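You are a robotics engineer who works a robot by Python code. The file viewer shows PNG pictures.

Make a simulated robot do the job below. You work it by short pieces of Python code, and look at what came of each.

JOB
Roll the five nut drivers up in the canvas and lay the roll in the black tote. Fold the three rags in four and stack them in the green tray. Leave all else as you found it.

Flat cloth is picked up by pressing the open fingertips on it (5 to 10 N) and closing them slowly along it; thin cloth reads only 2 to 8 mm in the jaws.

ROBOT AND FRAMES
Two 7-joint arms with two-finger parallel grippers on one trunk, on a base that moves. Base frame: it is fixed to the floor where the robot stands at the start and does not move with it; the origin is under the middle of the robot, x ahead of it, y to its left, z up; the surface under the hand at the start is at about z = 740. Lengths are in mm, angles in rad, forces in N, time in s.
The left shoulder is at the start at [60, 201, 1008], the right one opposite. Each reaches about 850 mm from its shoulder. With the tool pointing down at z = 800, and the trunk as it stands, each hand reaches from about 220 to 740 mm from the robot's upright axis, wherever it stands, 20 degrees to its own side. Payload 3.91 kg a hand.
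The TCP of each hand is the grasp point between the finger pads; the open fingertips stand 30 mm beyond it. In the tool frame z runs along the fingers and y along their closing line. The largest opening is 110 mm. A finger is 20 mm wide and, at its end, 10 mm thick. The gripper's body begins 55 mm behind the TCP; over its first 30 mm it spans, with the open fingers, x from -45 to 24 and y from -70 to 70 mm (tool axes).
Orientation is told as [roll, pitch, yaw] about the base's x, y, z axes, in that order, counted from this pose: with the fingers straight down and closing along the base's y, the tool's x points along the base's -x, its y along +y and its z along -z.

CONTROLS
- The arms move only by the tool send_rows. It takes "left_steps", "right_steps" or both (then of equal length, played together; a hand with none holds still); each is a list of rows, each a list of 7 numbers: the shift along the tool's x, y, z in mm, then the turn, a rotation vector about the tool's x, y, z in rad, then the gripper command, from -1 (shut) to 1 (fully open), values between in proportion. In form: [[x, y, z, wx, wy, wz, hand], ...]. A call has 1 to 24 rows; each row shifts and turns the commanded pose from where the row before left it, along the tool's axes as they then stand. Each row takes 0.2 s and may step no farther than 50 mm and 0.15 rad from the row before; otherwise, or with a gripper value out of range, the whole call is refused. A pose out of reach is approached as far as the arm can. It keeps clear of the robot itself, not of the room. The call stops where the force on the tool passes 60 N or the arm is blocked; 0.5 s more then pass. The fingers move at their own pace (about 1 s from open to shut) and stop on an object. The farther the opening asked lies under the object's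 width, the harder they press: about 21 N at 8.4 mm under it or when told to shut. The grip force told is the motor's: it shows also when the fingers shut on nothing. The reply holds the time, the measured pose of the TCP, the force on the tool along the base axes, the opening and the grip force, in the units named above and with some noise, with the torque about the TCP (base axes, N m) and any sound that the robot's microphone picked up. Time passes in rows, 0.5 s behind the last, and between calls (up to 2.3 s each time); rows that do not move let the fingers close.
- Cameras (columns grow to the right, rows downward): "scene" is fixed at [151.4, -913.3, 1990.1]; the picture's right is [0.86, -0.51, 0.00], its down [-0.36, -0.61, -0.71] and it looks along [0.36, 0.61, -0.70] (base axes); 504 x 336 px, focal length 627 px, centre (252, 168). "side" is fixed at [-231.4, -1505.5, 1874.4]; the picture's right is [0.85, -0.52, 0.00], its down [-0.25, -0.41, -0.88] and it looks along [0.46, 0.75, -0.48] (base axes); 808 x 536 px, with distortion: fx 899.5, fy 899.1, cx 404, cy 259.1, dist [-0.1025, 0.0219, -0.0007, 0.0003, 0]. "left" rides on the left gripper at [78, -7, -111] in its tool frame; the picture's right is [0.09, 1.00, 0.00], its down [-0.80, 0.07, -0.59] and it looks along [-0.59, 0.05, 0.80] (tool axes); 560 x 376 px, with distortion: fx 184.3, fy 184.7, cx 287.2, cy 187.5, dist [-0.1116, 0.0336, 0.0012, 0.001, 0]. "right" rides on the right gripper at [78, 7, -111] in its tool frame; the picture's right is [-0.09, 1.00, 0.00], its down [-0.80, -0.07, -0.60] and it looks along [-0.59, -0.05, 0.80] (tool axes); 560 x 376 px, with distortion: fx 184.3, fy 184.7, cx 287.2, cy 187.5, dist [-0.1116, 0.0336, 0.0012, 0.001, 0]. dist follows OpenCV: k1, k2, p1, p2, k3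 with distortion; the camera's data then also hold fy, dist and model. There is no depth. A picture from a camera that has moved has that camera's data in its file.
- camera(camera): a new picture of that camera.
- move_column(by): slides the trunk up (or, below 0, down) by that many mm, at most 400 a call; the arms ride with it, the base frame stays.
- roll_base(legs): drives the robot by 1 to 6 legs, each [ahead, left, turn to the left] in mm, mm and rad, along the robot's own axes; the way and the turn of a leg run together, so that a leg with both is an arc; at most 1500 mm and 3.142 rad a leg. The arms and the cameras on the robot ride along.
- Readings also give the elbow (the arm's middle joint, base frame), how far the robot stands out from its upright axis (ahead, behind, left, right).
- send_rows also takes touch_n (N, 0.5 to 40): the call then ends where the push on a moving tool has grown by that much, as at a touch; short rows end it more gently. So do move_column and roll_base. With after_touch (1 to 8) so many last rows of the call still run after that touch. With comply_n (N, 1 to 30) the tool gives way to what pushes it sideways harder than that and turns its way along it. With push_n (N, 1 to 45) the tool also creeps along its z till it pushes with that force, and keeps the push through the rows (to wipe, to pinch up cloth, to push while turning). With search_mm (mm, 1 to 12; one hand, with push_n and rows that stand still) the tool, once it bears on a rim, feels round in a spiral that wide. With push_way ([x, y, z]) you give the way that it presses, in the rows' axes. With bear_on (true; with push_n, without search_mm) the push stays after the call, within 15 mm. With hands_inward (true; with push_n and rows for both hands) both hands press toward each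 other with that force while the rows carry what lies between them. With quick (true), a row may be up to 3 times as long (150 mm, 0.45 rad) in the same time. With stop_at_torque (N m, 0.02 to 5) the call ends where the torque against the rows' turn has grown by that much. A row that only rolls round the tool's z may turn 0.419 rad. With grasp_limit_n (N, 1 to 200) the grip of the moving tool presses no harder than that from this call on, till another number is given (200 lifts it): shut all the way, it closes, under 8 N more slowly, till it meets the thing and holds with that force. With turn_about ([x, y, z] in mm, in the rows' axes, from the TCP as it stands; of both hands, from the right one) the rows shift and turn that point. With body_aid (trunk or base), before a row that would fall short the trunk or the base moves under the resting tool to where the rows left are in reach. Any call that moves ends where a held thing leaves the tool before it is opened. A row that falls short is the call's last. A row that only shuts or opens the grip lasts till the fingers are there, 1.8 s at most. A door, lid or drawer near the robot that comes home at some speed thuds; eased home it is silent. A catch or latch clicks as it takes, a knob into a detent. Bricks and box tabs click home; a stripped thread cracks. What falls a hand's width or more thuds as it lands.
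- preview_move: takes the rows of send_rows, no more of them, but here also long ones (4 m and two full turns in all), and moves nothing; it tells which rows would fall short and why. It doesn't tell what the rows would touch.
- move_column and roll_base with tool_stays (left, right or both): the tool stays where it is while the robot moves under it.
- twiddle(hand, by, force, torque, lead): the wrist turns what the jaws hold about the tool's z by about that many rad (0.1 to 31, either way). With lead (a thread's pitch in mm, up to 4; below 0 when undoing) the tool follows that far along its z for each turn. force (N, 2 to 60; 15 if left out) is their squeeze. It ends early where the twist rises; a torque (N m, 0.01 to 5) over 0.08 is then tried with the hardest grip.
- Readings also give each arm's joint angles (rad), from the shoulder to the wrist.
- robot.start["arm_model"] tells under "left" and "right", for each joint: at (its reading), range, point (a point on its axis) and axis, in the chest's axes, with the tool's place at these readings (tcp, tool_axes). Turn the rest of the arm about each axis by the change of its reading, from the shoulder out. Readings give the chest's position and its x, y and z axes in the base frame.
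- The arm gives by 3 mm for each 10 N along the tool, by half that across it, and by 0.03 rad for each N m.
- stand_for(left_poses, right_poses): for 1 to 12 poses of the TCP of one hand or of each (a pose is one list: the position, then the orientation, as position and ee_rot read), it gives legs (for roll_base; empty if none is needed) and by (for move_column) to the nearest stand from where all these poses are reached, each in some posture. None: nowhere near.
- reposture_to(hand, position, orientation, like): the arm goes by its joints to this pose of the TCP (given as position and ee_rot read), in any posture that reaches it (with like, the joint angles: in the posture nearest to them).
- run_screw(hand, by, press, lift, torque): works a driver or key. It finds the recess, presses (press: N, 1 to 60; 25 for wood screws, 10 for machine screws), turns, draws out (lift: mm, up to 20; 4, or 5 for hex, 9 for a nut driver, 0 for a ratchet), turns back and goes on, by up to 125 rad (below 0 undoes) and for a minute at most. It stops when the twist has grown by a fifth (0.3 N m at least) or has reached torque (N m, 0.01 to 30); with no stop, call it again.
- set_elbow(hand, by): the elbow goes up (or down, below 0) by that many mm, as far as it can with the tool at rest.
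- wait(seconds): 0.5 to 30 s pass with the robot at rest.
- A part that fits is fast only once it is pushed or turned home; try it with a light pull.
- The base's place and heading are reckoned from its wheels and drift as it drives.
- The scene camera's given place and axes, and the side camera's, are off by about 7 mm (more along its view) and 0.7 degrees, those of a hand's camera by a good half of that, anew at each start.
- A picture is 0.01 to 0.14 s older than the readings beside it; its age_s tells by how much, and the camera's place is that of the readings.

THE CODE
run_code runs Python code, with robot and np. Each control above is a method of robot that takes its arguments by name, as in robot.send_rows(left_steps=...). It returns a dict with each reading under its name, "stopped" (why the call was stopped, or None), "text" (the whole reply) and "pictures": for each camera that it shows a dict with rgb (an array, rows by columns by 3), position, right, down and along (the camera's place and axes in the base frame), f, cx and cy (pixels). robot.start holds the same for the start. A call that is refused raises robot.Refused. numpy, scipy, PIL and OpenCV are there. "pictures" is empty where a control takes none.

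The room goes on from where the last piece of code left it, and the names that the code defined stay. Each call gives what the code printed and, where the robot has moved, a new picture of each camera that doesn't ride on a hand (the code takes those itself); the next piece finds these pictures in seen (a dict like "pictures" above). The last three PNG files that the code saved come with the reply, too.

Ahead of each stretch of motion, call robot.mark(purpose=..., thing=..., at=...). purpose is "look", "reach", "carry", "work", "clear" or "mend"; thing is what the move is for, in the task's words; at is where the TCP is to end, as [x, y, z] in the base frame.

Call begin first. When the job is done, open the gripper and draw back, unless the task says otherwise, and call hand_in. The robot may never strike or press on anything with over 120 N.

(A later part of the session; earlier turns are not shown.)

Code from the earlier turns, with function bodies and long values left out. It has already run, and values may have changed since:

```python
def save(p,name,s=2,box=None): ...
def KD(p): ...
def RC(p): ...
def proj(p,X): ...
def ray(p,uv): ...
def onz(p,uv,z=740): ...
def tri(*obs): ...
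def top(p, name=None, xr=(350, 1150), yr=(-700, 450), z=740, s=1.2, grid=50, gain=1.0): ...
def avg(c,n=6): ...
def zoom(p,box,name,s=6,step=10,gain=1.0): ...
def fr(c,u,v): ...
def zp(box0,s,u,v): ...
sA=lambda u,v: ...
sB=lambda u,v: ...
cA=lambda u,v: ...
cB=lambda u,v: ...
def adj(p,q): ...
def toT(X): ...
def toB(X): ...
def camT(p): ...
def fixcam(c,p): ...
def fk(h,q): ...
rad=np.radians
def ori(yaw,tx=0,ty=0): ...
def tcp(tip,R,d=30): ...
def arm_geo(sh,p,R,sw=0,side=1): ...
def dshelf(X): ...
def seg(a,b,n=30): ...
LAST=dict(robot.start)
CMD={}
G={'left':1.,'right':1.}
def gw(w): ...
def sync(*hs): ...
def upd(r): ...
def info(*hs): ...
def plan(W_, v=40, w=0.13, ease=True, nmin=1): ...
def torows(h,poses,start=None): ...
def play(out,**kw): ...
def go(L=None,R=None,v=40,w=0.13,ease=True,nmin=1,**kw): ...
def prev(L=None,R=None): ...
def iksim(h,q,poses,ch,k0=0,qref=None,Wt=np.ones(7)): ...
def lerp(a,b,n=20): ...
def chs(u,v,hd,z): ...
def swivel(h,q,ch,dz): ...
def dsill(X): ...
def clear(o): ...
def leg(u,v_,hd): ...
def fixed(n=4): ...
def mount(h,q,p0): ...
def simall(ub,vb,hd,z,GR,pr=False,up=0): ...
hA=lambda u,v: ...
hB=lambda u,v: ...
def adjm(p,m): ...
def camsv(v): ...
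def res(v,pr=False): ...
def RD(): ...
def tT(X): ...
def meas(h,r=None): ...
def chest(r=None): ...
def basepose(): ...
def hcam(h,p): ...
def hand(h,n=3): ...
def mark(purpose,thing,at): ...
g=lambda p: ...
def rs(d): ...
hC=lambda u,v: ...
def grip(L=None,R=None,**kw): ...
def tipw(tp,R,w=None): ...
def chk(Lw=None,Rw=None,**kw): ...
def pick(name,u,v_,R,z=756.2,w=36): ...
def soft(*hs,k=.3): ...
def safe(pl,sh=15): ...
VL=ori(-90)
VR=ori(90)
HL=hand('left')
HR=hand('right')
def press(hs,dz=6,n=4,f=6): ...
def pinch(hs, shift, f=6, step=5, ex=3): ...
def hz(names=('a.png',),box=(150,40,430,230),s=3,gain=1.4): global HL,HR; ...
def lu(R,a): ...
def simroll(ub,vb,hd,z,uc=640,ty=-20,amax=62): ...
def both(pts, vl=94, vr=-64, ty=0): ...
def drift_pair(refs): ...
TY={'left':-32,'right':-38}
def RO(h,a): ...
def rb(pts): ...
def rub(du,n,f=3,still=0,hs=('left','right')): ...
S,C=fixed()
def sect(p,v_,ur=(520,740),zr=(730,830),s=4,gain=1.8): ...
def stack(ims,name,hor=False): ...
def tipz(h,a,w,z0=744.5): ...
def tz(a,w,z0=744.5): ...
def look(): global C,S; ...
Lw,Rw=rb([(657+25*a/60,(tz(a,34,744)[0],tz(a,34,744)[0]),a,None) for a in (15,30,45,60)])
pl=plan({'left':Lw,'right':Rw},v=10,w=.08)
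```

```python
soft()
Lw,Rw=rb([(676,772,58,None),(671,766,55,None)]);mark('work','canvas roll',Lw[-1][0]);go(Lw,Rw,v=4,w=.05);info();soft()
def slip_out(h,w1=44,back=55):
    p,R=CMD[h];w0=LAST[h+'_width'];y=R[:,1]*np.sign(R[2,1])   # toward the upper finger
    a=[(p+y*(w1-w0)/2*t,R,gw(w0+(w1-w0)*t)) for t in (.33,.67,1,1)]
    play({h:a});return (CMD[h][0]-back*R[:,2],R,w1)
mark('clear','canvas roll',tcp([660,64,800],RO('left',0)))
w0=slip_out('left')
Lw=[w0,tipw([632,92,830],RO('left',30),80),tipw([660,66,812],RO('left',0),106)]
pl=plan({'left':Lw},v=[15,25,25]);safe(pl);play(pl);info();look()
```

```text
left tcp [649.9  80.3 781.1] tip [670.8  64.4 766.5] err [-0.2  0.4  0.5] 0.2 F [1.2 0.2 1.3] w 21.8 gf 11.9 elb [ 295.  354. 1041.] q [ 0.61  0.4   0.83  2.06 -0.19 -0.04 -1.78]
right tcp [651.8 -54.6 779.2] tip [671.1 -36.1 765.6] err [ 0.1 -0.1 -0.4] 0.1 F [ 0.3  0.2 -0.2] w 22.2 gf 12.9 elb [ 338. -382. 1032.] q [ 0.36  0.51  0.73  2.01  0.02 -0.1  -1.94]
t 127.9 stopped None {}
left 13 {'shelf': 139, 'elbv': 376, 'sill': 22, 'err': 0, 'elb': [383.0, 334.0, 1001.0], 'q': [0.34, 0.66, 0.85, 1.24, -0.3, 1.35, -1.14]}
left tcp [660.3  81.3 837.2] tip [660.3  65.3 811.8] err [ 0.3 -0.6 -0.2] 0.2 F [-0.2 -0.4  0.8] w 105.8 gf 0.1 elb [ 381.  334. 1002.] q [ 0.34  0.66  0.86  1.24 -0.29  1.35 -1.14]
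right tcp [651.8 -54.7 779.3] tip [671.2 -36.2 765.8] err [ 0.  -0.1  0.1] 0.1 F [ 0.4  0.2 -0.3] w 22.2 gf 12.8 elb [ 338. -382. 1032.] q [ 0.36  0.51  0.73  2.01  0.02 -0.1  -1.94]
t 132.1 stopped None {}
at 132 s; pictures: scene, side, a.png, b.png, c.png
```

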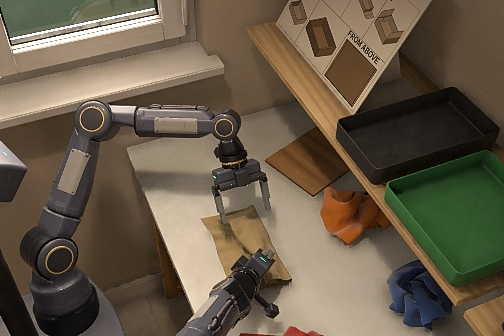

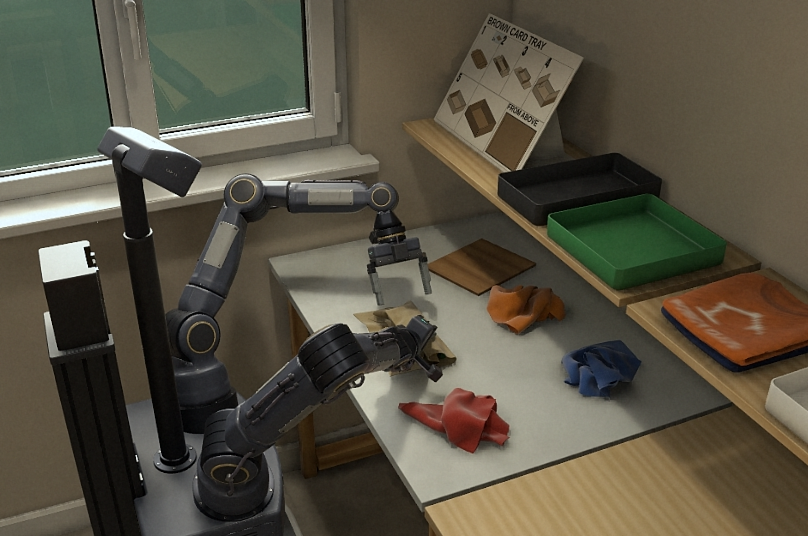

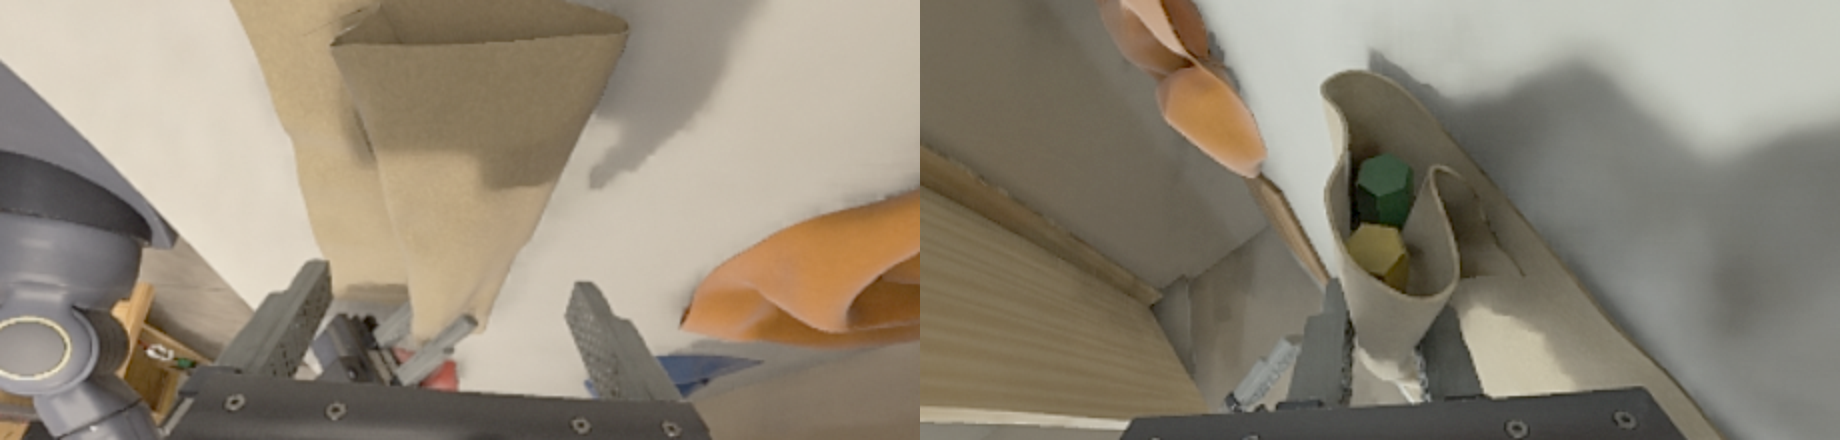

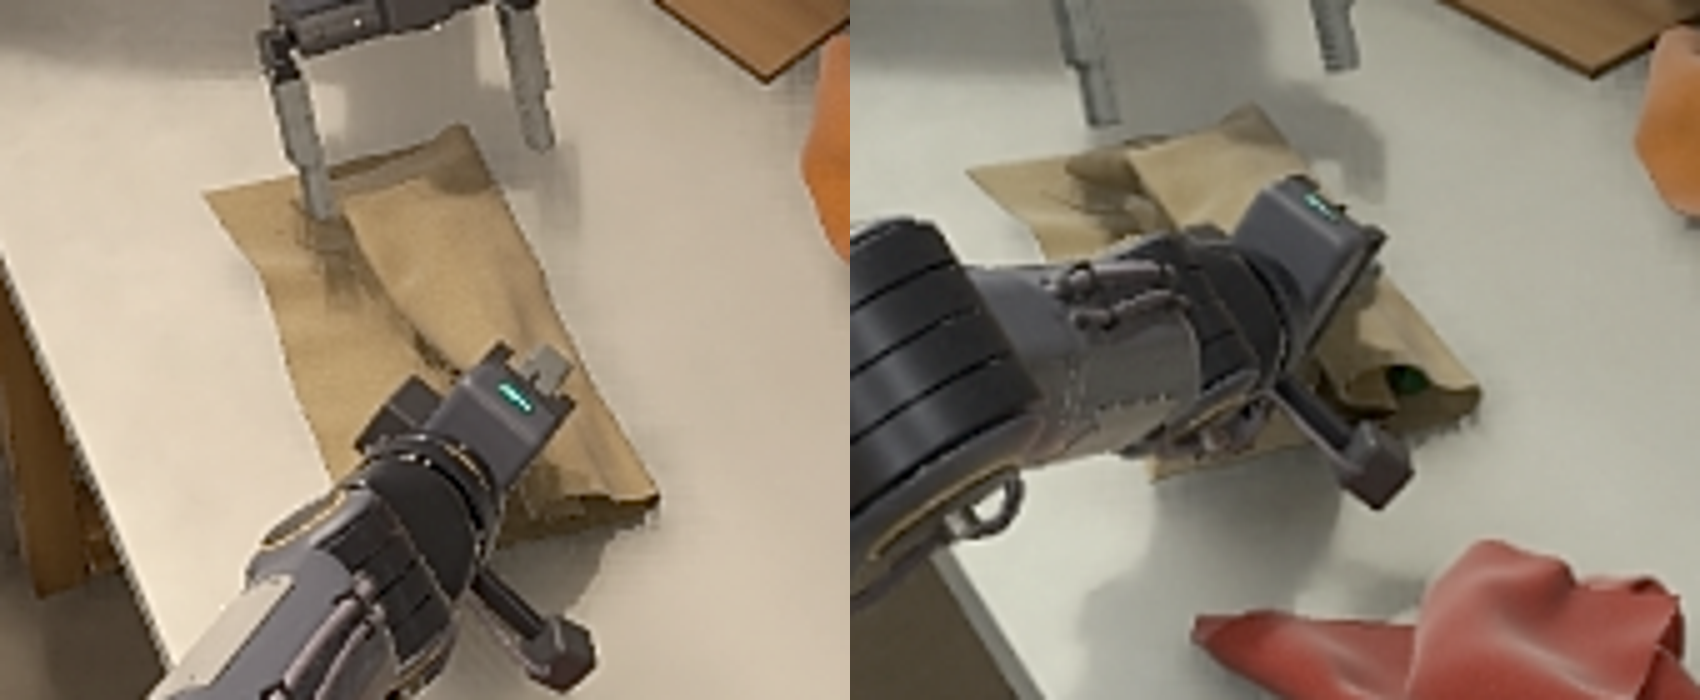

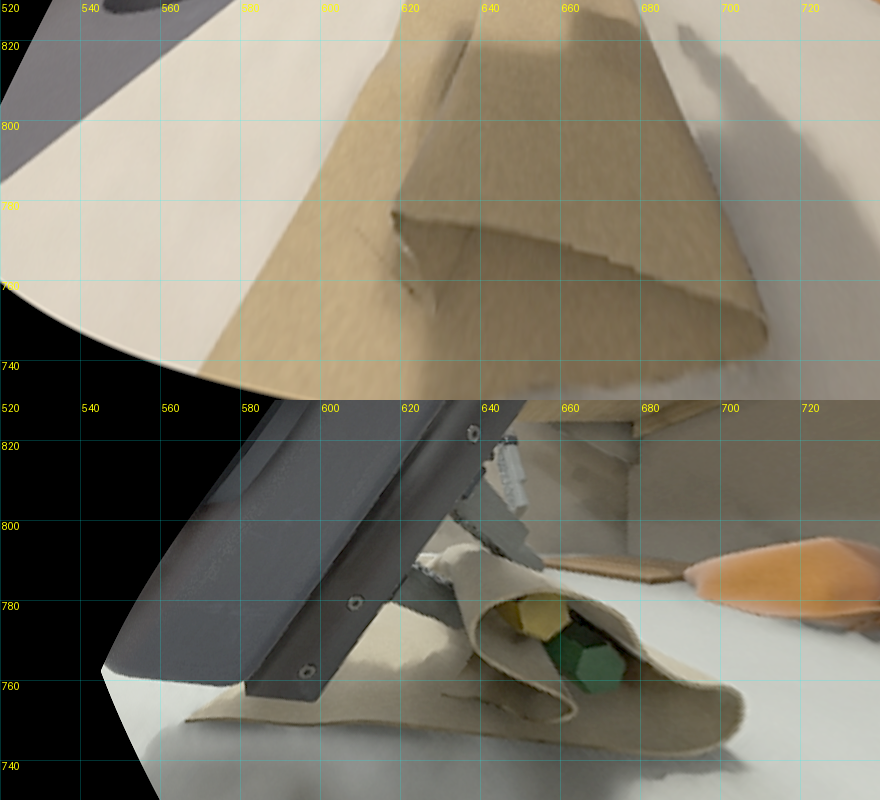

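```python
soft()
mark('clear','canvas roll',tcp([590,-38,790],RO('right',8)))
w0=slip_out('right',44,45)
Rw=[w0,tipw([600,-62,800],RO('right',35),20),tipw([588,-38,790],RO('right',8),0)]
Lw=[tipw([650,65,812],RO('left',0),90),tipw([610,64,805],RO('left',4),30),tipw([588,64,790],RO('left',8),0)]
pl=plan({'left':Lw,'right':Rw},v=[12,20,20]);safe(pl);play(pl);info();look()
top(C,'b.png',xr=(500,760),yr=(-180,220),z=745,s=3,grid=20)
```

```text
left 12 {'shelf': 139, 'elbv': 353, 'sill': 38, 'err': 0, 'elb': [300.0, 353.0, 1041.0], 'q': [0.57, 0.41, 0.96, 1.7, -0.2, 1.02, -1.22]}
right 12 {'shelf': 242, 'elbv': -358, 'sill': 586, 'err': 0, 'elb': [318.0, -358.0, 1055.0], 'q': [0.21, 0.42, 0.65, 1.7, 0.01, 0.88, -1.28]}
left tcp [583.8  80.7 815.5] tip [587.4  64.8 790.3] err [-0.7  0.8  0.3] 0.3 F [-0.5 -0.1  1.1] w 22.0 gf 0.0 elb [ 295.  350. 1043.] q [ 0.57  0.39  0.96  1.7  -0.19  1.02 -1.23]
right tcp [584.2 -56.9 812.8] tip [587.6 -38.4 789.4] err [-0.5 -0.4 -0.6] 0.2 F [ 0.3 -0.3  0. ] w 0.9 gf 0.0 elb [ 314. -360. 1057.] q [ 0.22  0.4   0.64  1.71  0.02  0.87 -1.3 ]
t 136.6 stopped None {}
at 137 s; pictures: scene, side, a.png, c.png, b.png
```

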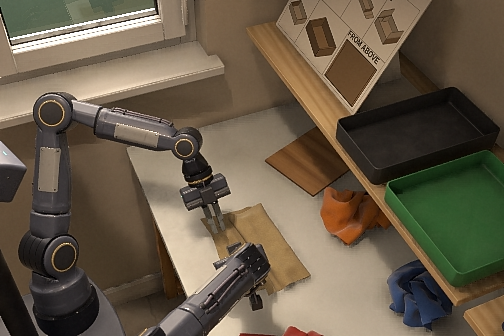

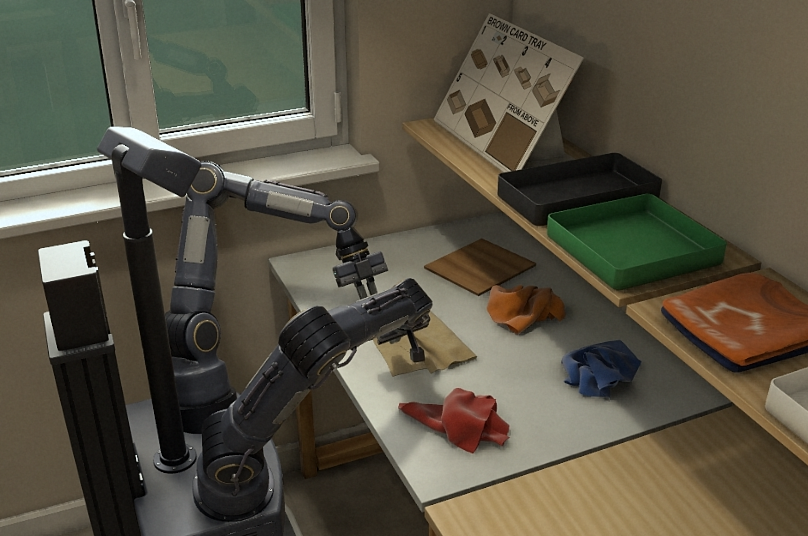

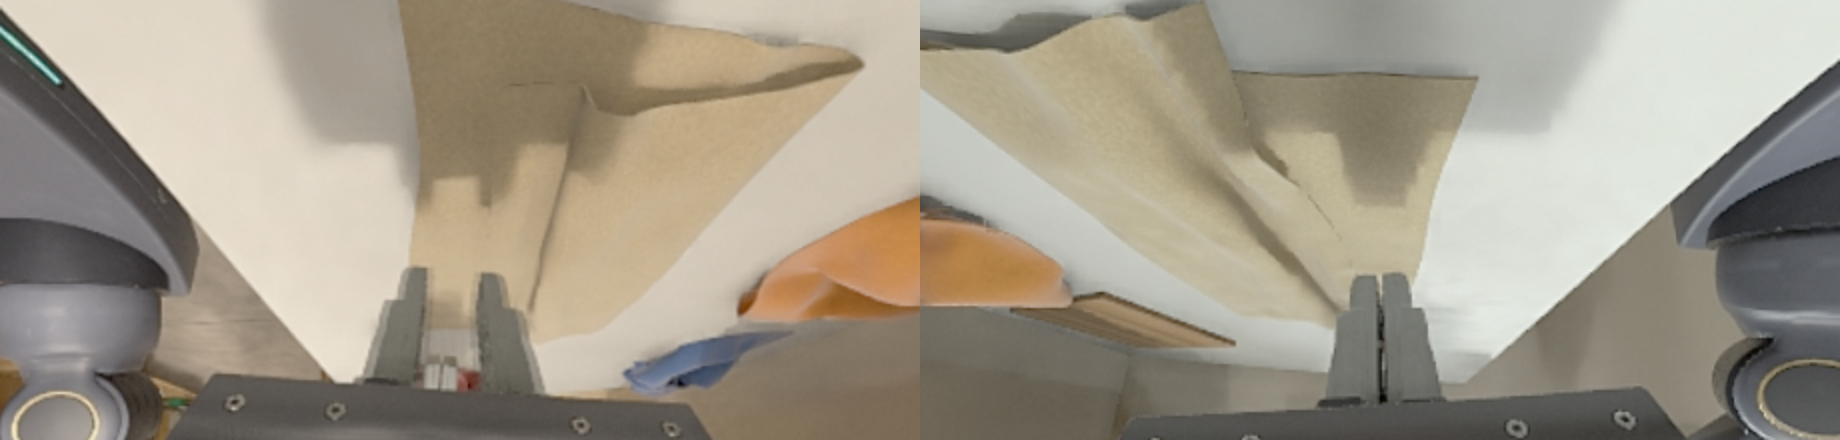

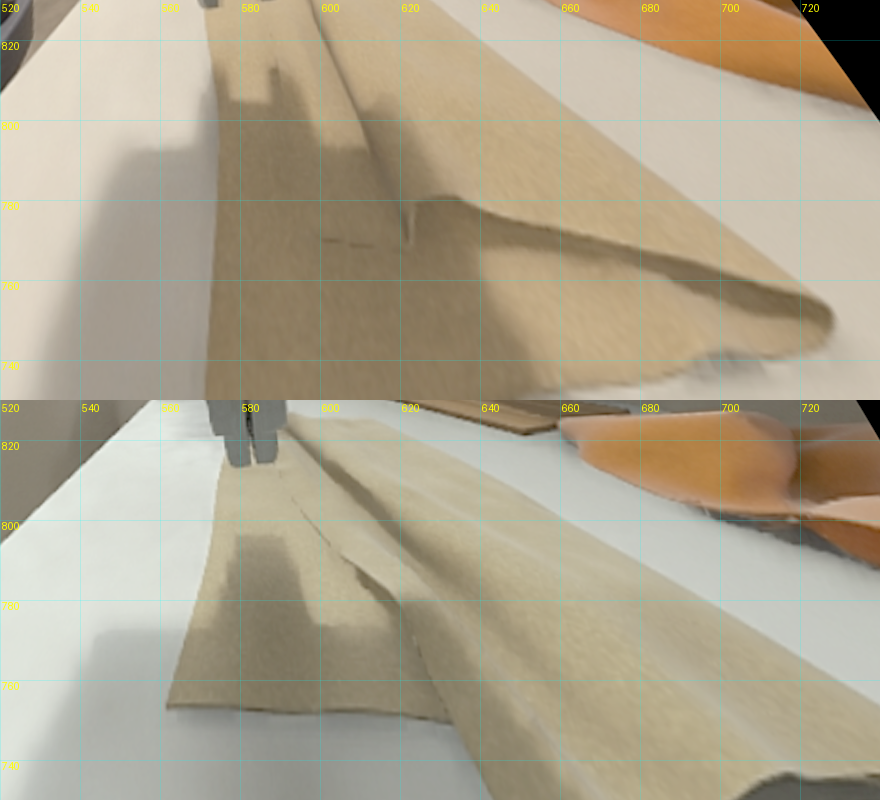

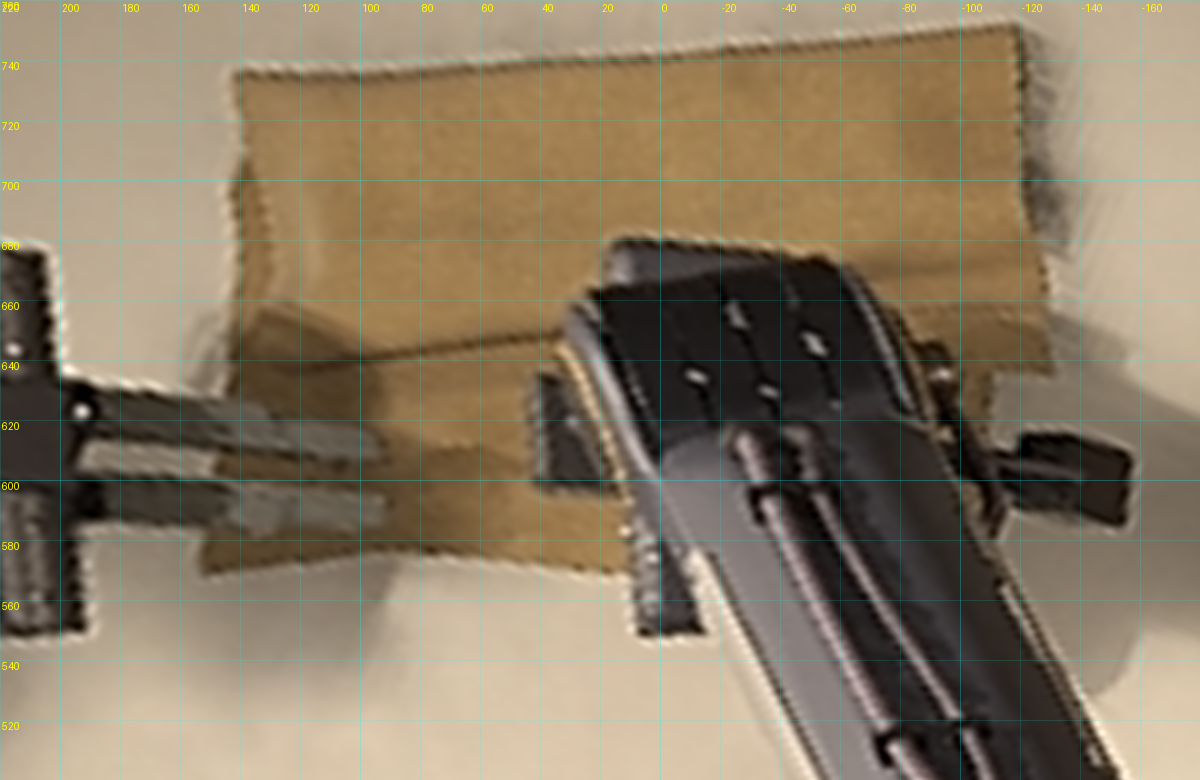

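```python
soft()
Lw,Rw=rb([((630,650),785,3,0),((657,680),774,0,0),((657,680),(765,765.8),0,0)])
mark('mend','canvas',Lw[-1][0]);go(Lw,Rw,v=[25,20,6],grasp_limit_n=200);info();soft()
VV={'left':69,'right':-31}
Lw,Rw=rb([((712,722),(765,765.8),0,0)])
mark('work','canvas',Lw[-1][0]);go(Lw,Rw,v=7);info();look()
top(C,'b.png',xr=(540,830),yr=(-180,220),z=750,s=3,grid=20)
```

```text
left tcp [657.5  79.9 791.7] tip [657.5  64.  766.2] err [ 0.5 -0.   1.3] 0.2 F [-0.  -0.4  4.4] w 0.0 gf 16.6 elb [383. 340. 995.] q [ 0.38  0.68  0.82  1.36 -0.3   1.23 -1.17]
right tcp [680.1 -54.  789.9] tip [680.1 -35.5 766.2] err [0.1 0.5 0.5] 0.2 F [0.3 0.  0.8] w 0.9 gf 0.0 elb [ 409. -334. 1002.] q [ 0.1   0.74  0.55  1.26 -0.07  1.13 -1.25]
t 139.0 stopped None {}
left tcp [711.2  84.8 791.3] tip [711.2  69.  765.8] err [-0.8 -0.1  0.9] 0.2 F [-1.   1.2  7.2] w 0.0 gf 16.7 elb [423. 320. 968.] q [ 0.28  0.82  0.77  1.09 -0.35  1.35 -1.21]
right tcp [721.4 -49.3 789.7] tip [721.3 -30.8 766. ] err [-0.6  0.2  0.3] 0.2 F [0.4 0.2 1.8] w 0.9 gf 0.1 elb [ 440. -314.  978.] q [ 0.05  0.86  0.52  1.03 -0.1   1.23 -1.25]
t 141.3 stopped None {}
at 141 s; pictures: scene, side, a.png, c.png, b.png
```

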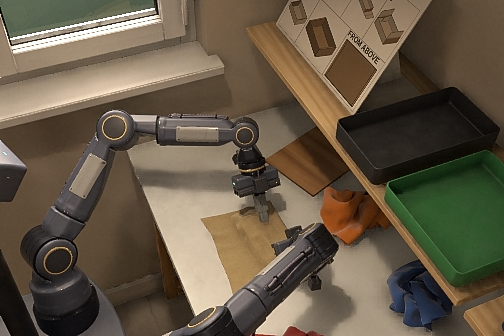

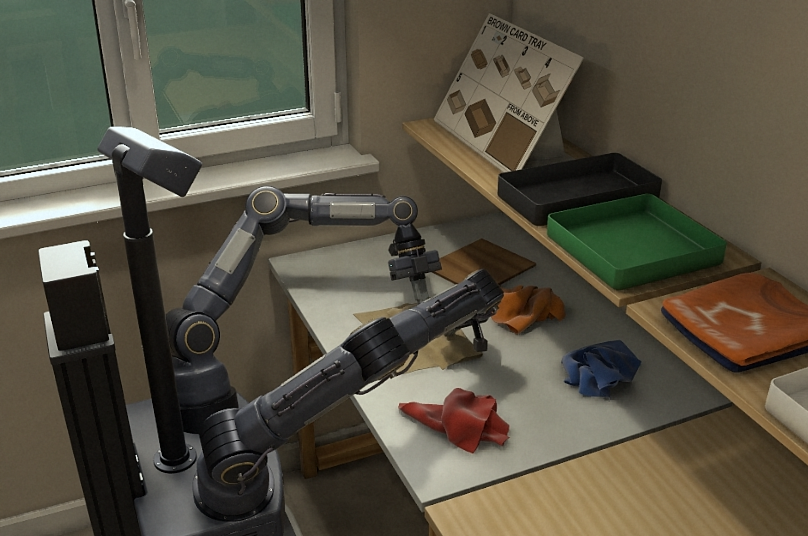

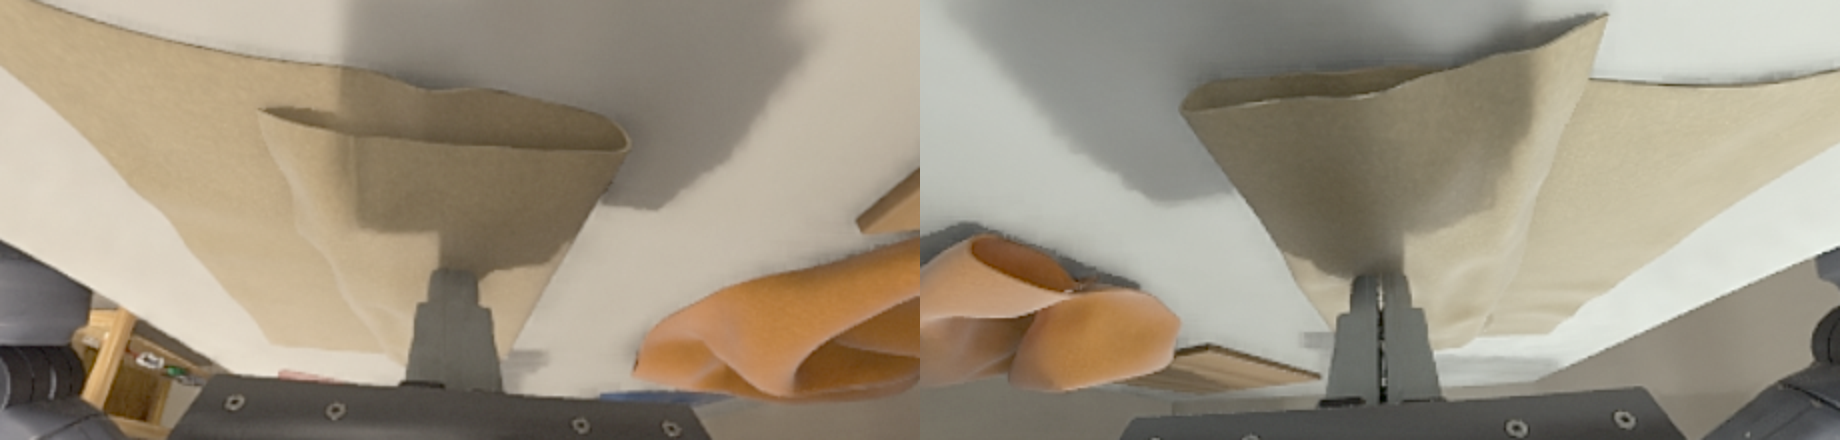

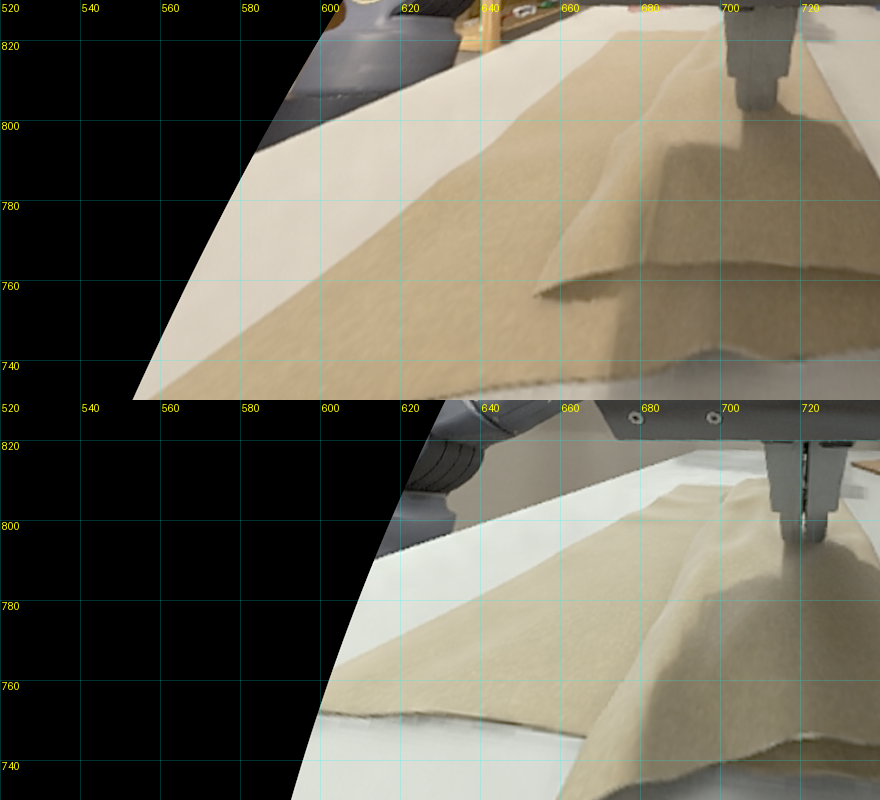

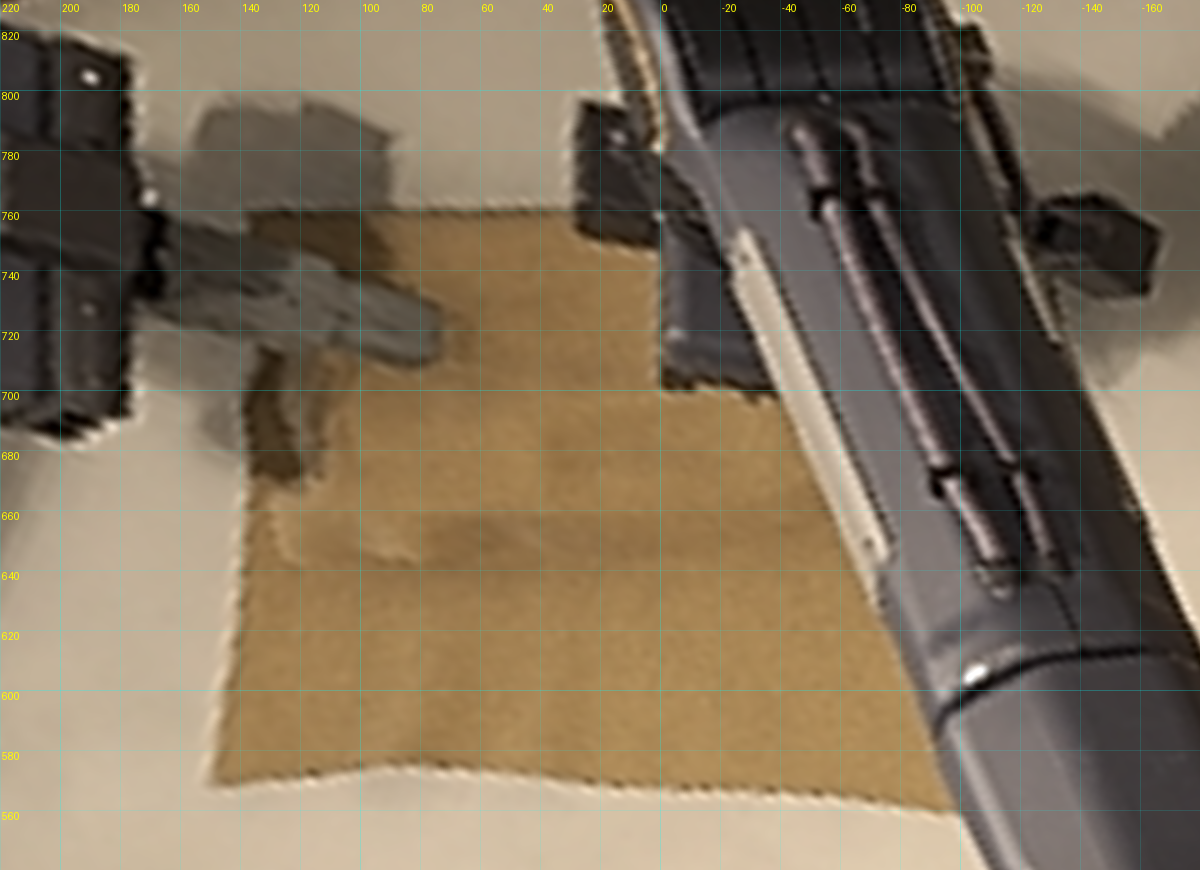

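```python
soft();VV={'left':74,'right':-26}
Lw,Rw=rb([((785,791),(766.3,766),0,0)]);pl=plan({'left':Lw,'right':Rw},v=7);safe(pl)
mark('work','canvas',Lw[-1][0]);play(pl);info()
hz(box=(60,20,520,240),s=2,gain=1.8);S,C=fixed()
top(C,'b.png',xr=(540,850),yr=(-180,220),z=750,s=3,grid=20)
stack([top(HL,None,xr=(540,850),yr=(0,200),z=755,s=3,gain=1.6),top(HR,None,xr=(540,850),yr=(-180,0),z=755,s=3,gain=1.6)],'c.png',True)
```

```text
left 12 {'shelf': 52, 'elbv': 318, 'sill': 60, 'err': 0, 'elb': [483.0, 259.0, 915.0], 'q': [0.1, 1.08, 0.72, 0.51, -0.42, 1.61, -1.32]}
right 12 {'shelf': 61, 'elbv': -250, 'sill': 574, 'err': 0, 'elb': [491.0, -250.0, 914.0], 'q': [-0.08, 1.15, 0.49, 0.45, -0.14, 1.51, -1.29]}
left tcp [785.6  90.5 791.2] tip [785.6  74.6 765.8] err [ 0.6  0.6 -0.5] 0.2 F [-0.4  0.6  4.8] w 0.0 gf 16.9 elb [480. 260. 919.] q [ 0.1   1.06  0.71  0.54 -0.41  1.59 -1.32]
right tcp [791.6 -44.7 788.3] tip [791.6 -26.3 764.6] err [ 0.6 -0.2 -1.3] 0.2 F [ 0.2 -0.3  0. ] w 0.9 gf 0.1 elb [ 490. -253.  917.] q [-0.08  1.13  0.49  0.47 -0.14  1.5  -1.29]
t 144.2 stopped None {}
at 144 s; pictures: scene, side, a.png, b.png, c.png
```

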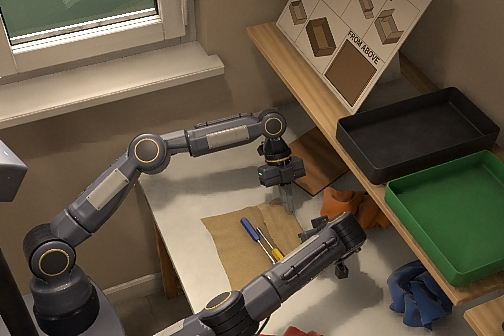

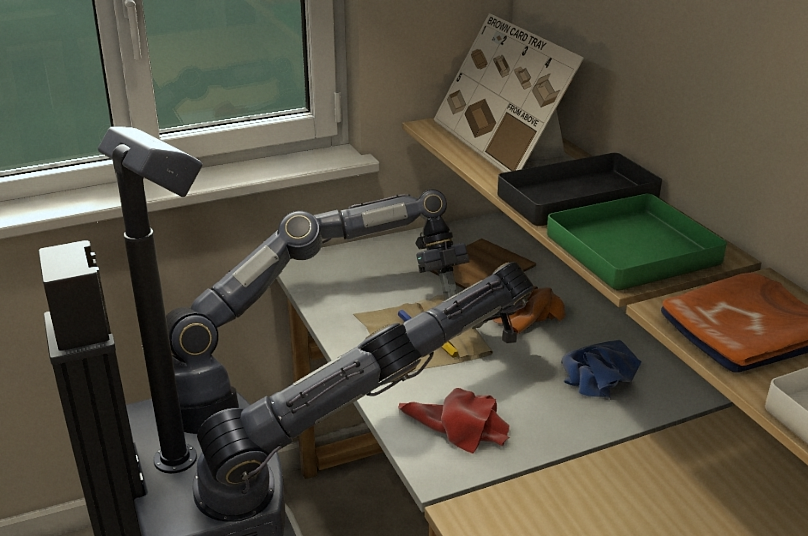

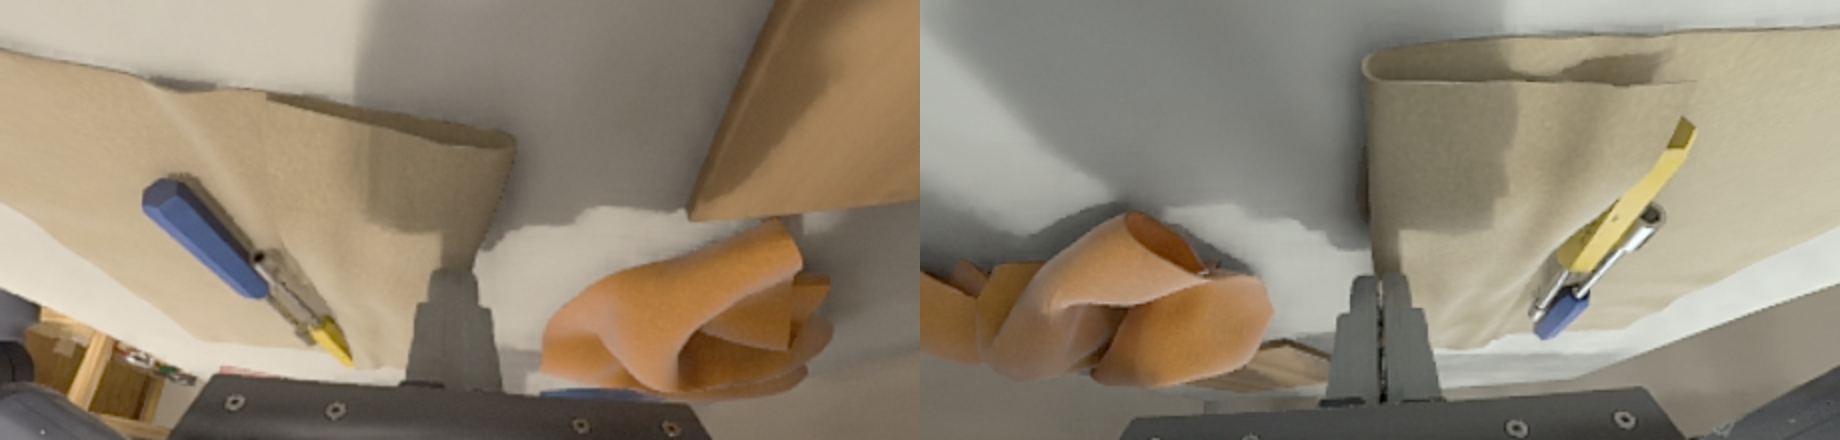

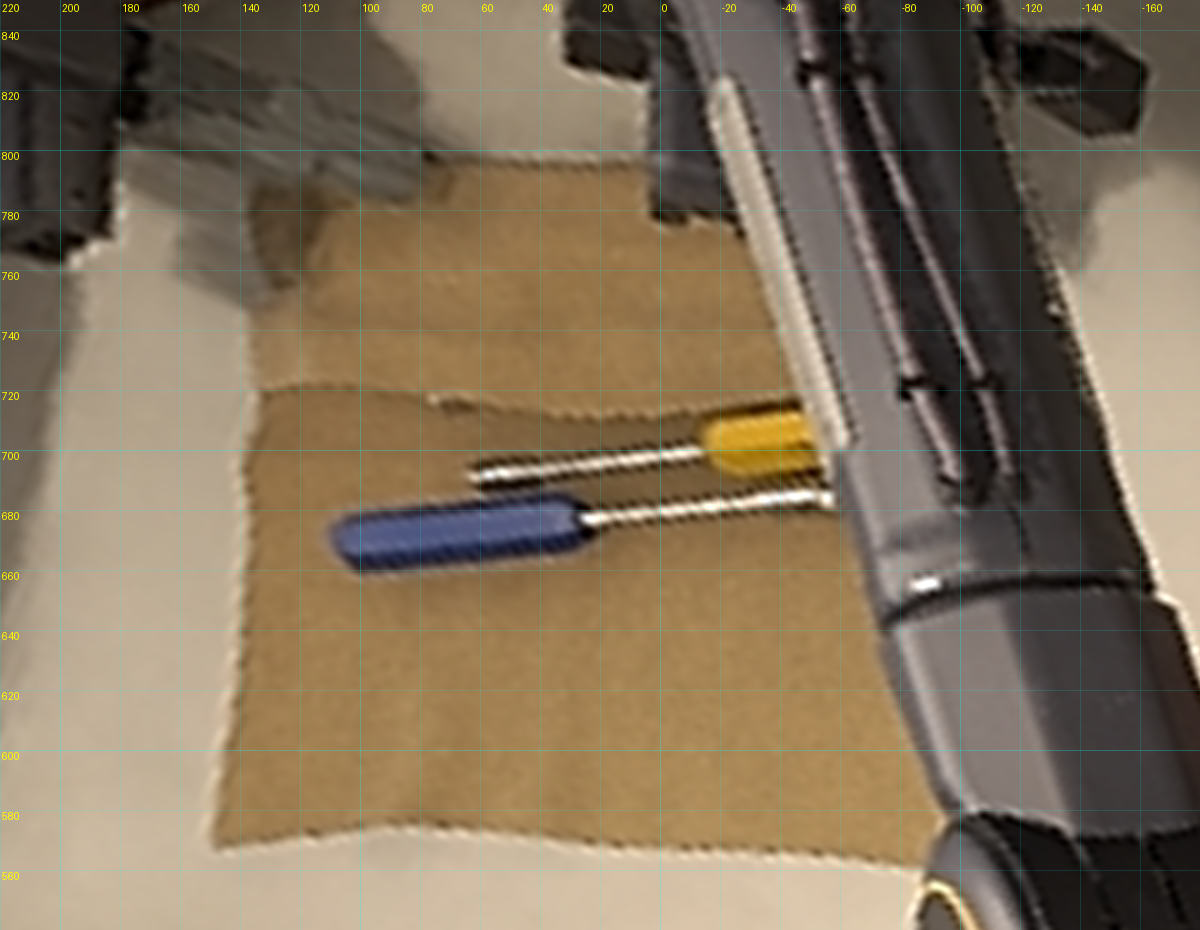

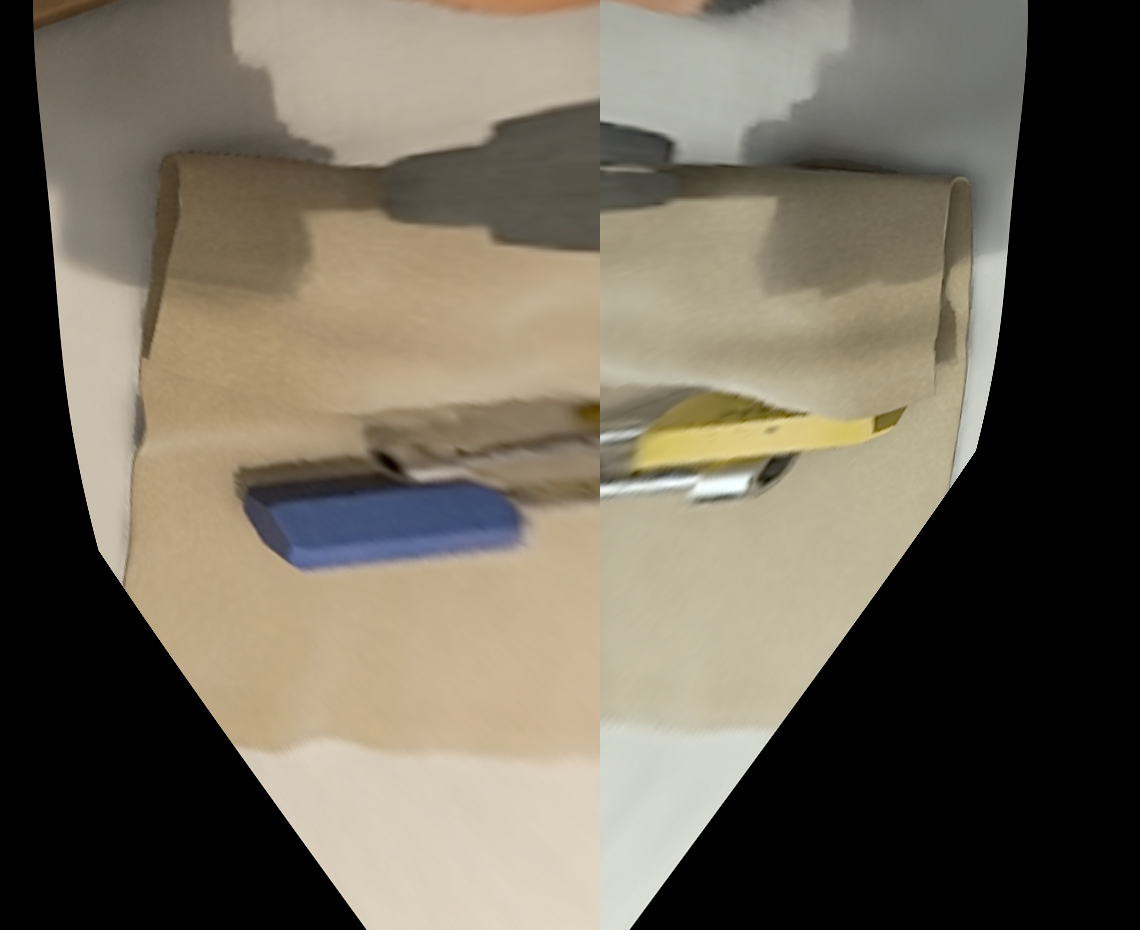

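```python
soft()
Lw=[tipw([783,78,785],RO('left',0),0),tipw([690,95,795],ori(-90,0,-14),28),tipw([596,105,765],VL,28),tipw([595,105,749],VL,28)]
Rw=[tipw([789,-30,785],RO('right',0),0),tipw([690,-48,795],ori(90,0,-16),28),tipw([586,-55,765],VR,28),tipw([585,-55,749],VR,28)]
pl=plan({'left':Lw,'right':Rw},v=[18,40,35,12]);safe(pl)
mark('reach','canvas',tcp([595,105,742],VL));play(pl);info();soft()
HL=hand('left');HR=hand('right')
top(HL,'a.png',xr=(520,720),yr=(0,200),z=741,s=4,grid=10,gain=1.3);top(HR,'b.png',xr=(520,720),yr=(-160,40),z=741,s=4,grid=10,gain=1.3)
```

```text
left 10 {'shelf': 36, 'elbv': 296, 'sill': 90, 'err': 0, 'elb': [354.0, 293.0, 1045.0], 'q': [0.09, 0.52, 0.6, 1.55, -0.61, 1.37, -0.91]}
right 10 {'shelf': 42, 'elbv': -244, 'sill': 458, 'err': 0, 'elb': [364.0, -262.0, 1059.0], 'q': [-0.34, 0.6, 0.29, 1.47, -0.46, 1.33, -0.82]}
left tcp [594.8 104.1 777.7] tip [594.8 103.9 747.7] err [-0.2 -0.9 -1.3] 0.3 F [ 0.1  0.3 -0.1] w 28.2 gf 0.0 elb [ 351.  293. 1045.] q [ 0.1   0.51  0.61  1.56 -0.61  1.37 -0.9 ]
right tcp [584.2 -54.9 779.3] tip [584.1 -55.  749.3] err [-0.8  0.1  0.3] 0.2 F [ 0.2 -0.1  0.1] w 27.7 gf 0.1 elb [ 361. -264. 1060.] q [-0.34  0.59  0.28  1.48 -0.46  1.33 -0.82]
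t 147.1 stopped None {}
at 147 s; pictures: scene, side, a.png, b.png
```

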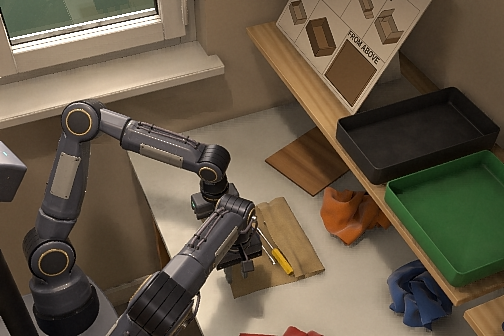

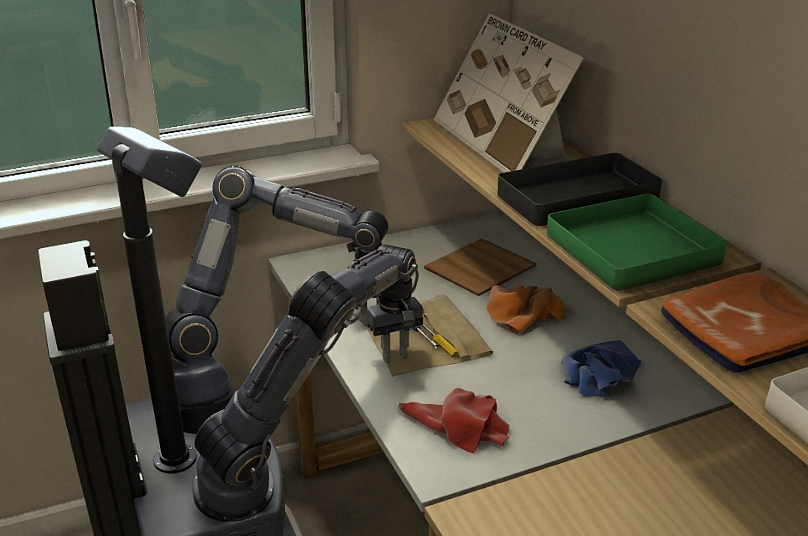

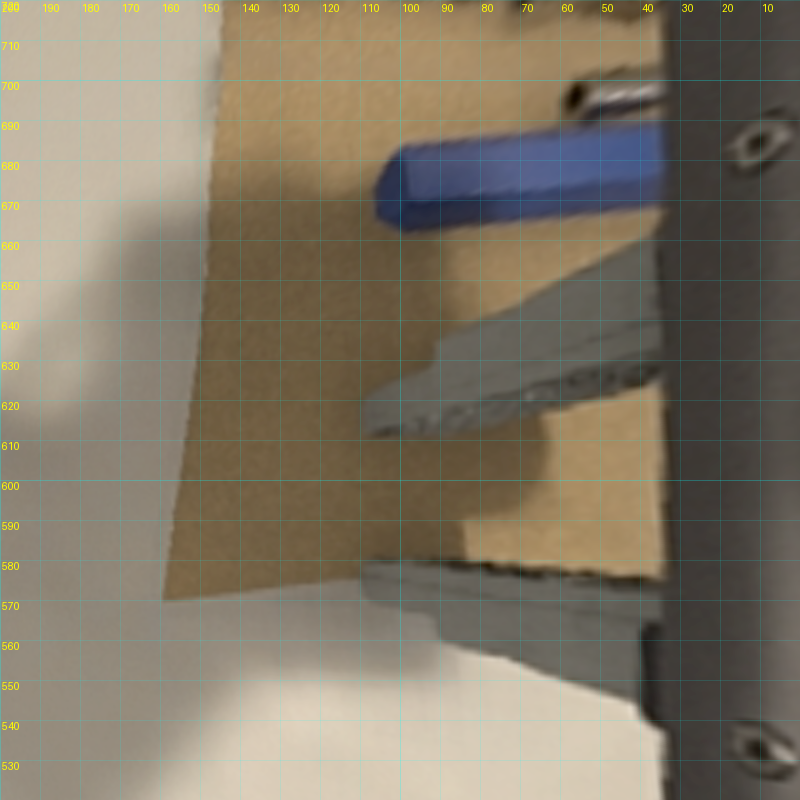

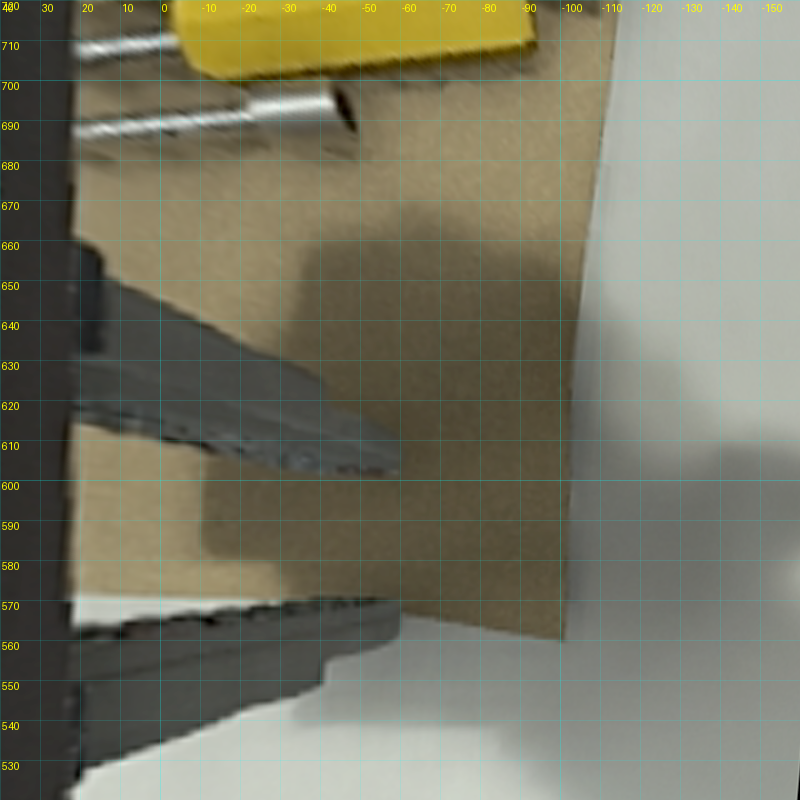

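```python
go([tipw([597,105,743.5],VL)],[tipw([589,-55,743],VR)],v=5,ease=False);soft()
press(['left','right'],dz=2,n=3,f=6);info()
mark('work','canvas',tcp([608,105,742],VL))
pinch(['left','right'],{'left':[11,0,0],'right':[11,0,0]},step=4.7);info()
hz()
```

```text
left tcp [597.5 104.9 771.4] tip [597.5 104.8 741.4] err [0. 0. 0.] 0.2 F [-0.3 -0.3  7.5] w 28.2 gf 0.0 elb [ 355.  293. 1043.] q [ 0.1   0.53  0.61  1.56 -0.62  1.35 -0.9 ]
right tcp [589.7 -54.9 770.7] tip [589.7 -54.9 740.7] err [0. 0. 0.] 0.0 F [0.5 0.2 8.4] w 27.7 gf 0.2 elb [ 367. -262. 1057.] q [-0.34  0.61  0.28  1.47 -0.47  1.31 -0.82]
t 148.9 stopped None {}
left tcp [608.1 104.5 771.4] tip [608.1 104.5 741.4] err [0. 0. 0.] 0.2 F [-1.3  0.2  5.8] w 5.7 gf 2.7 elb [ 364.  290. 1038.] q [ 0.09  0.56  0.6   1.52 -0.63  1.38 -0.92]
right tcp [599.3 -54.4 770.7] tip [599.2 -54.3 740.7] err [0. 0. 0.] 0.1 F [-1.6  0.1  6.3] w 3.1 gf 3.6 elb [ 373. -259. 1053.] q [-0.33  0.63  0.28  1.44 -0.47  1.32 -0.84]
t 150.9 stopped None {}
at 151 s; pictures: scene, side, a.png
```

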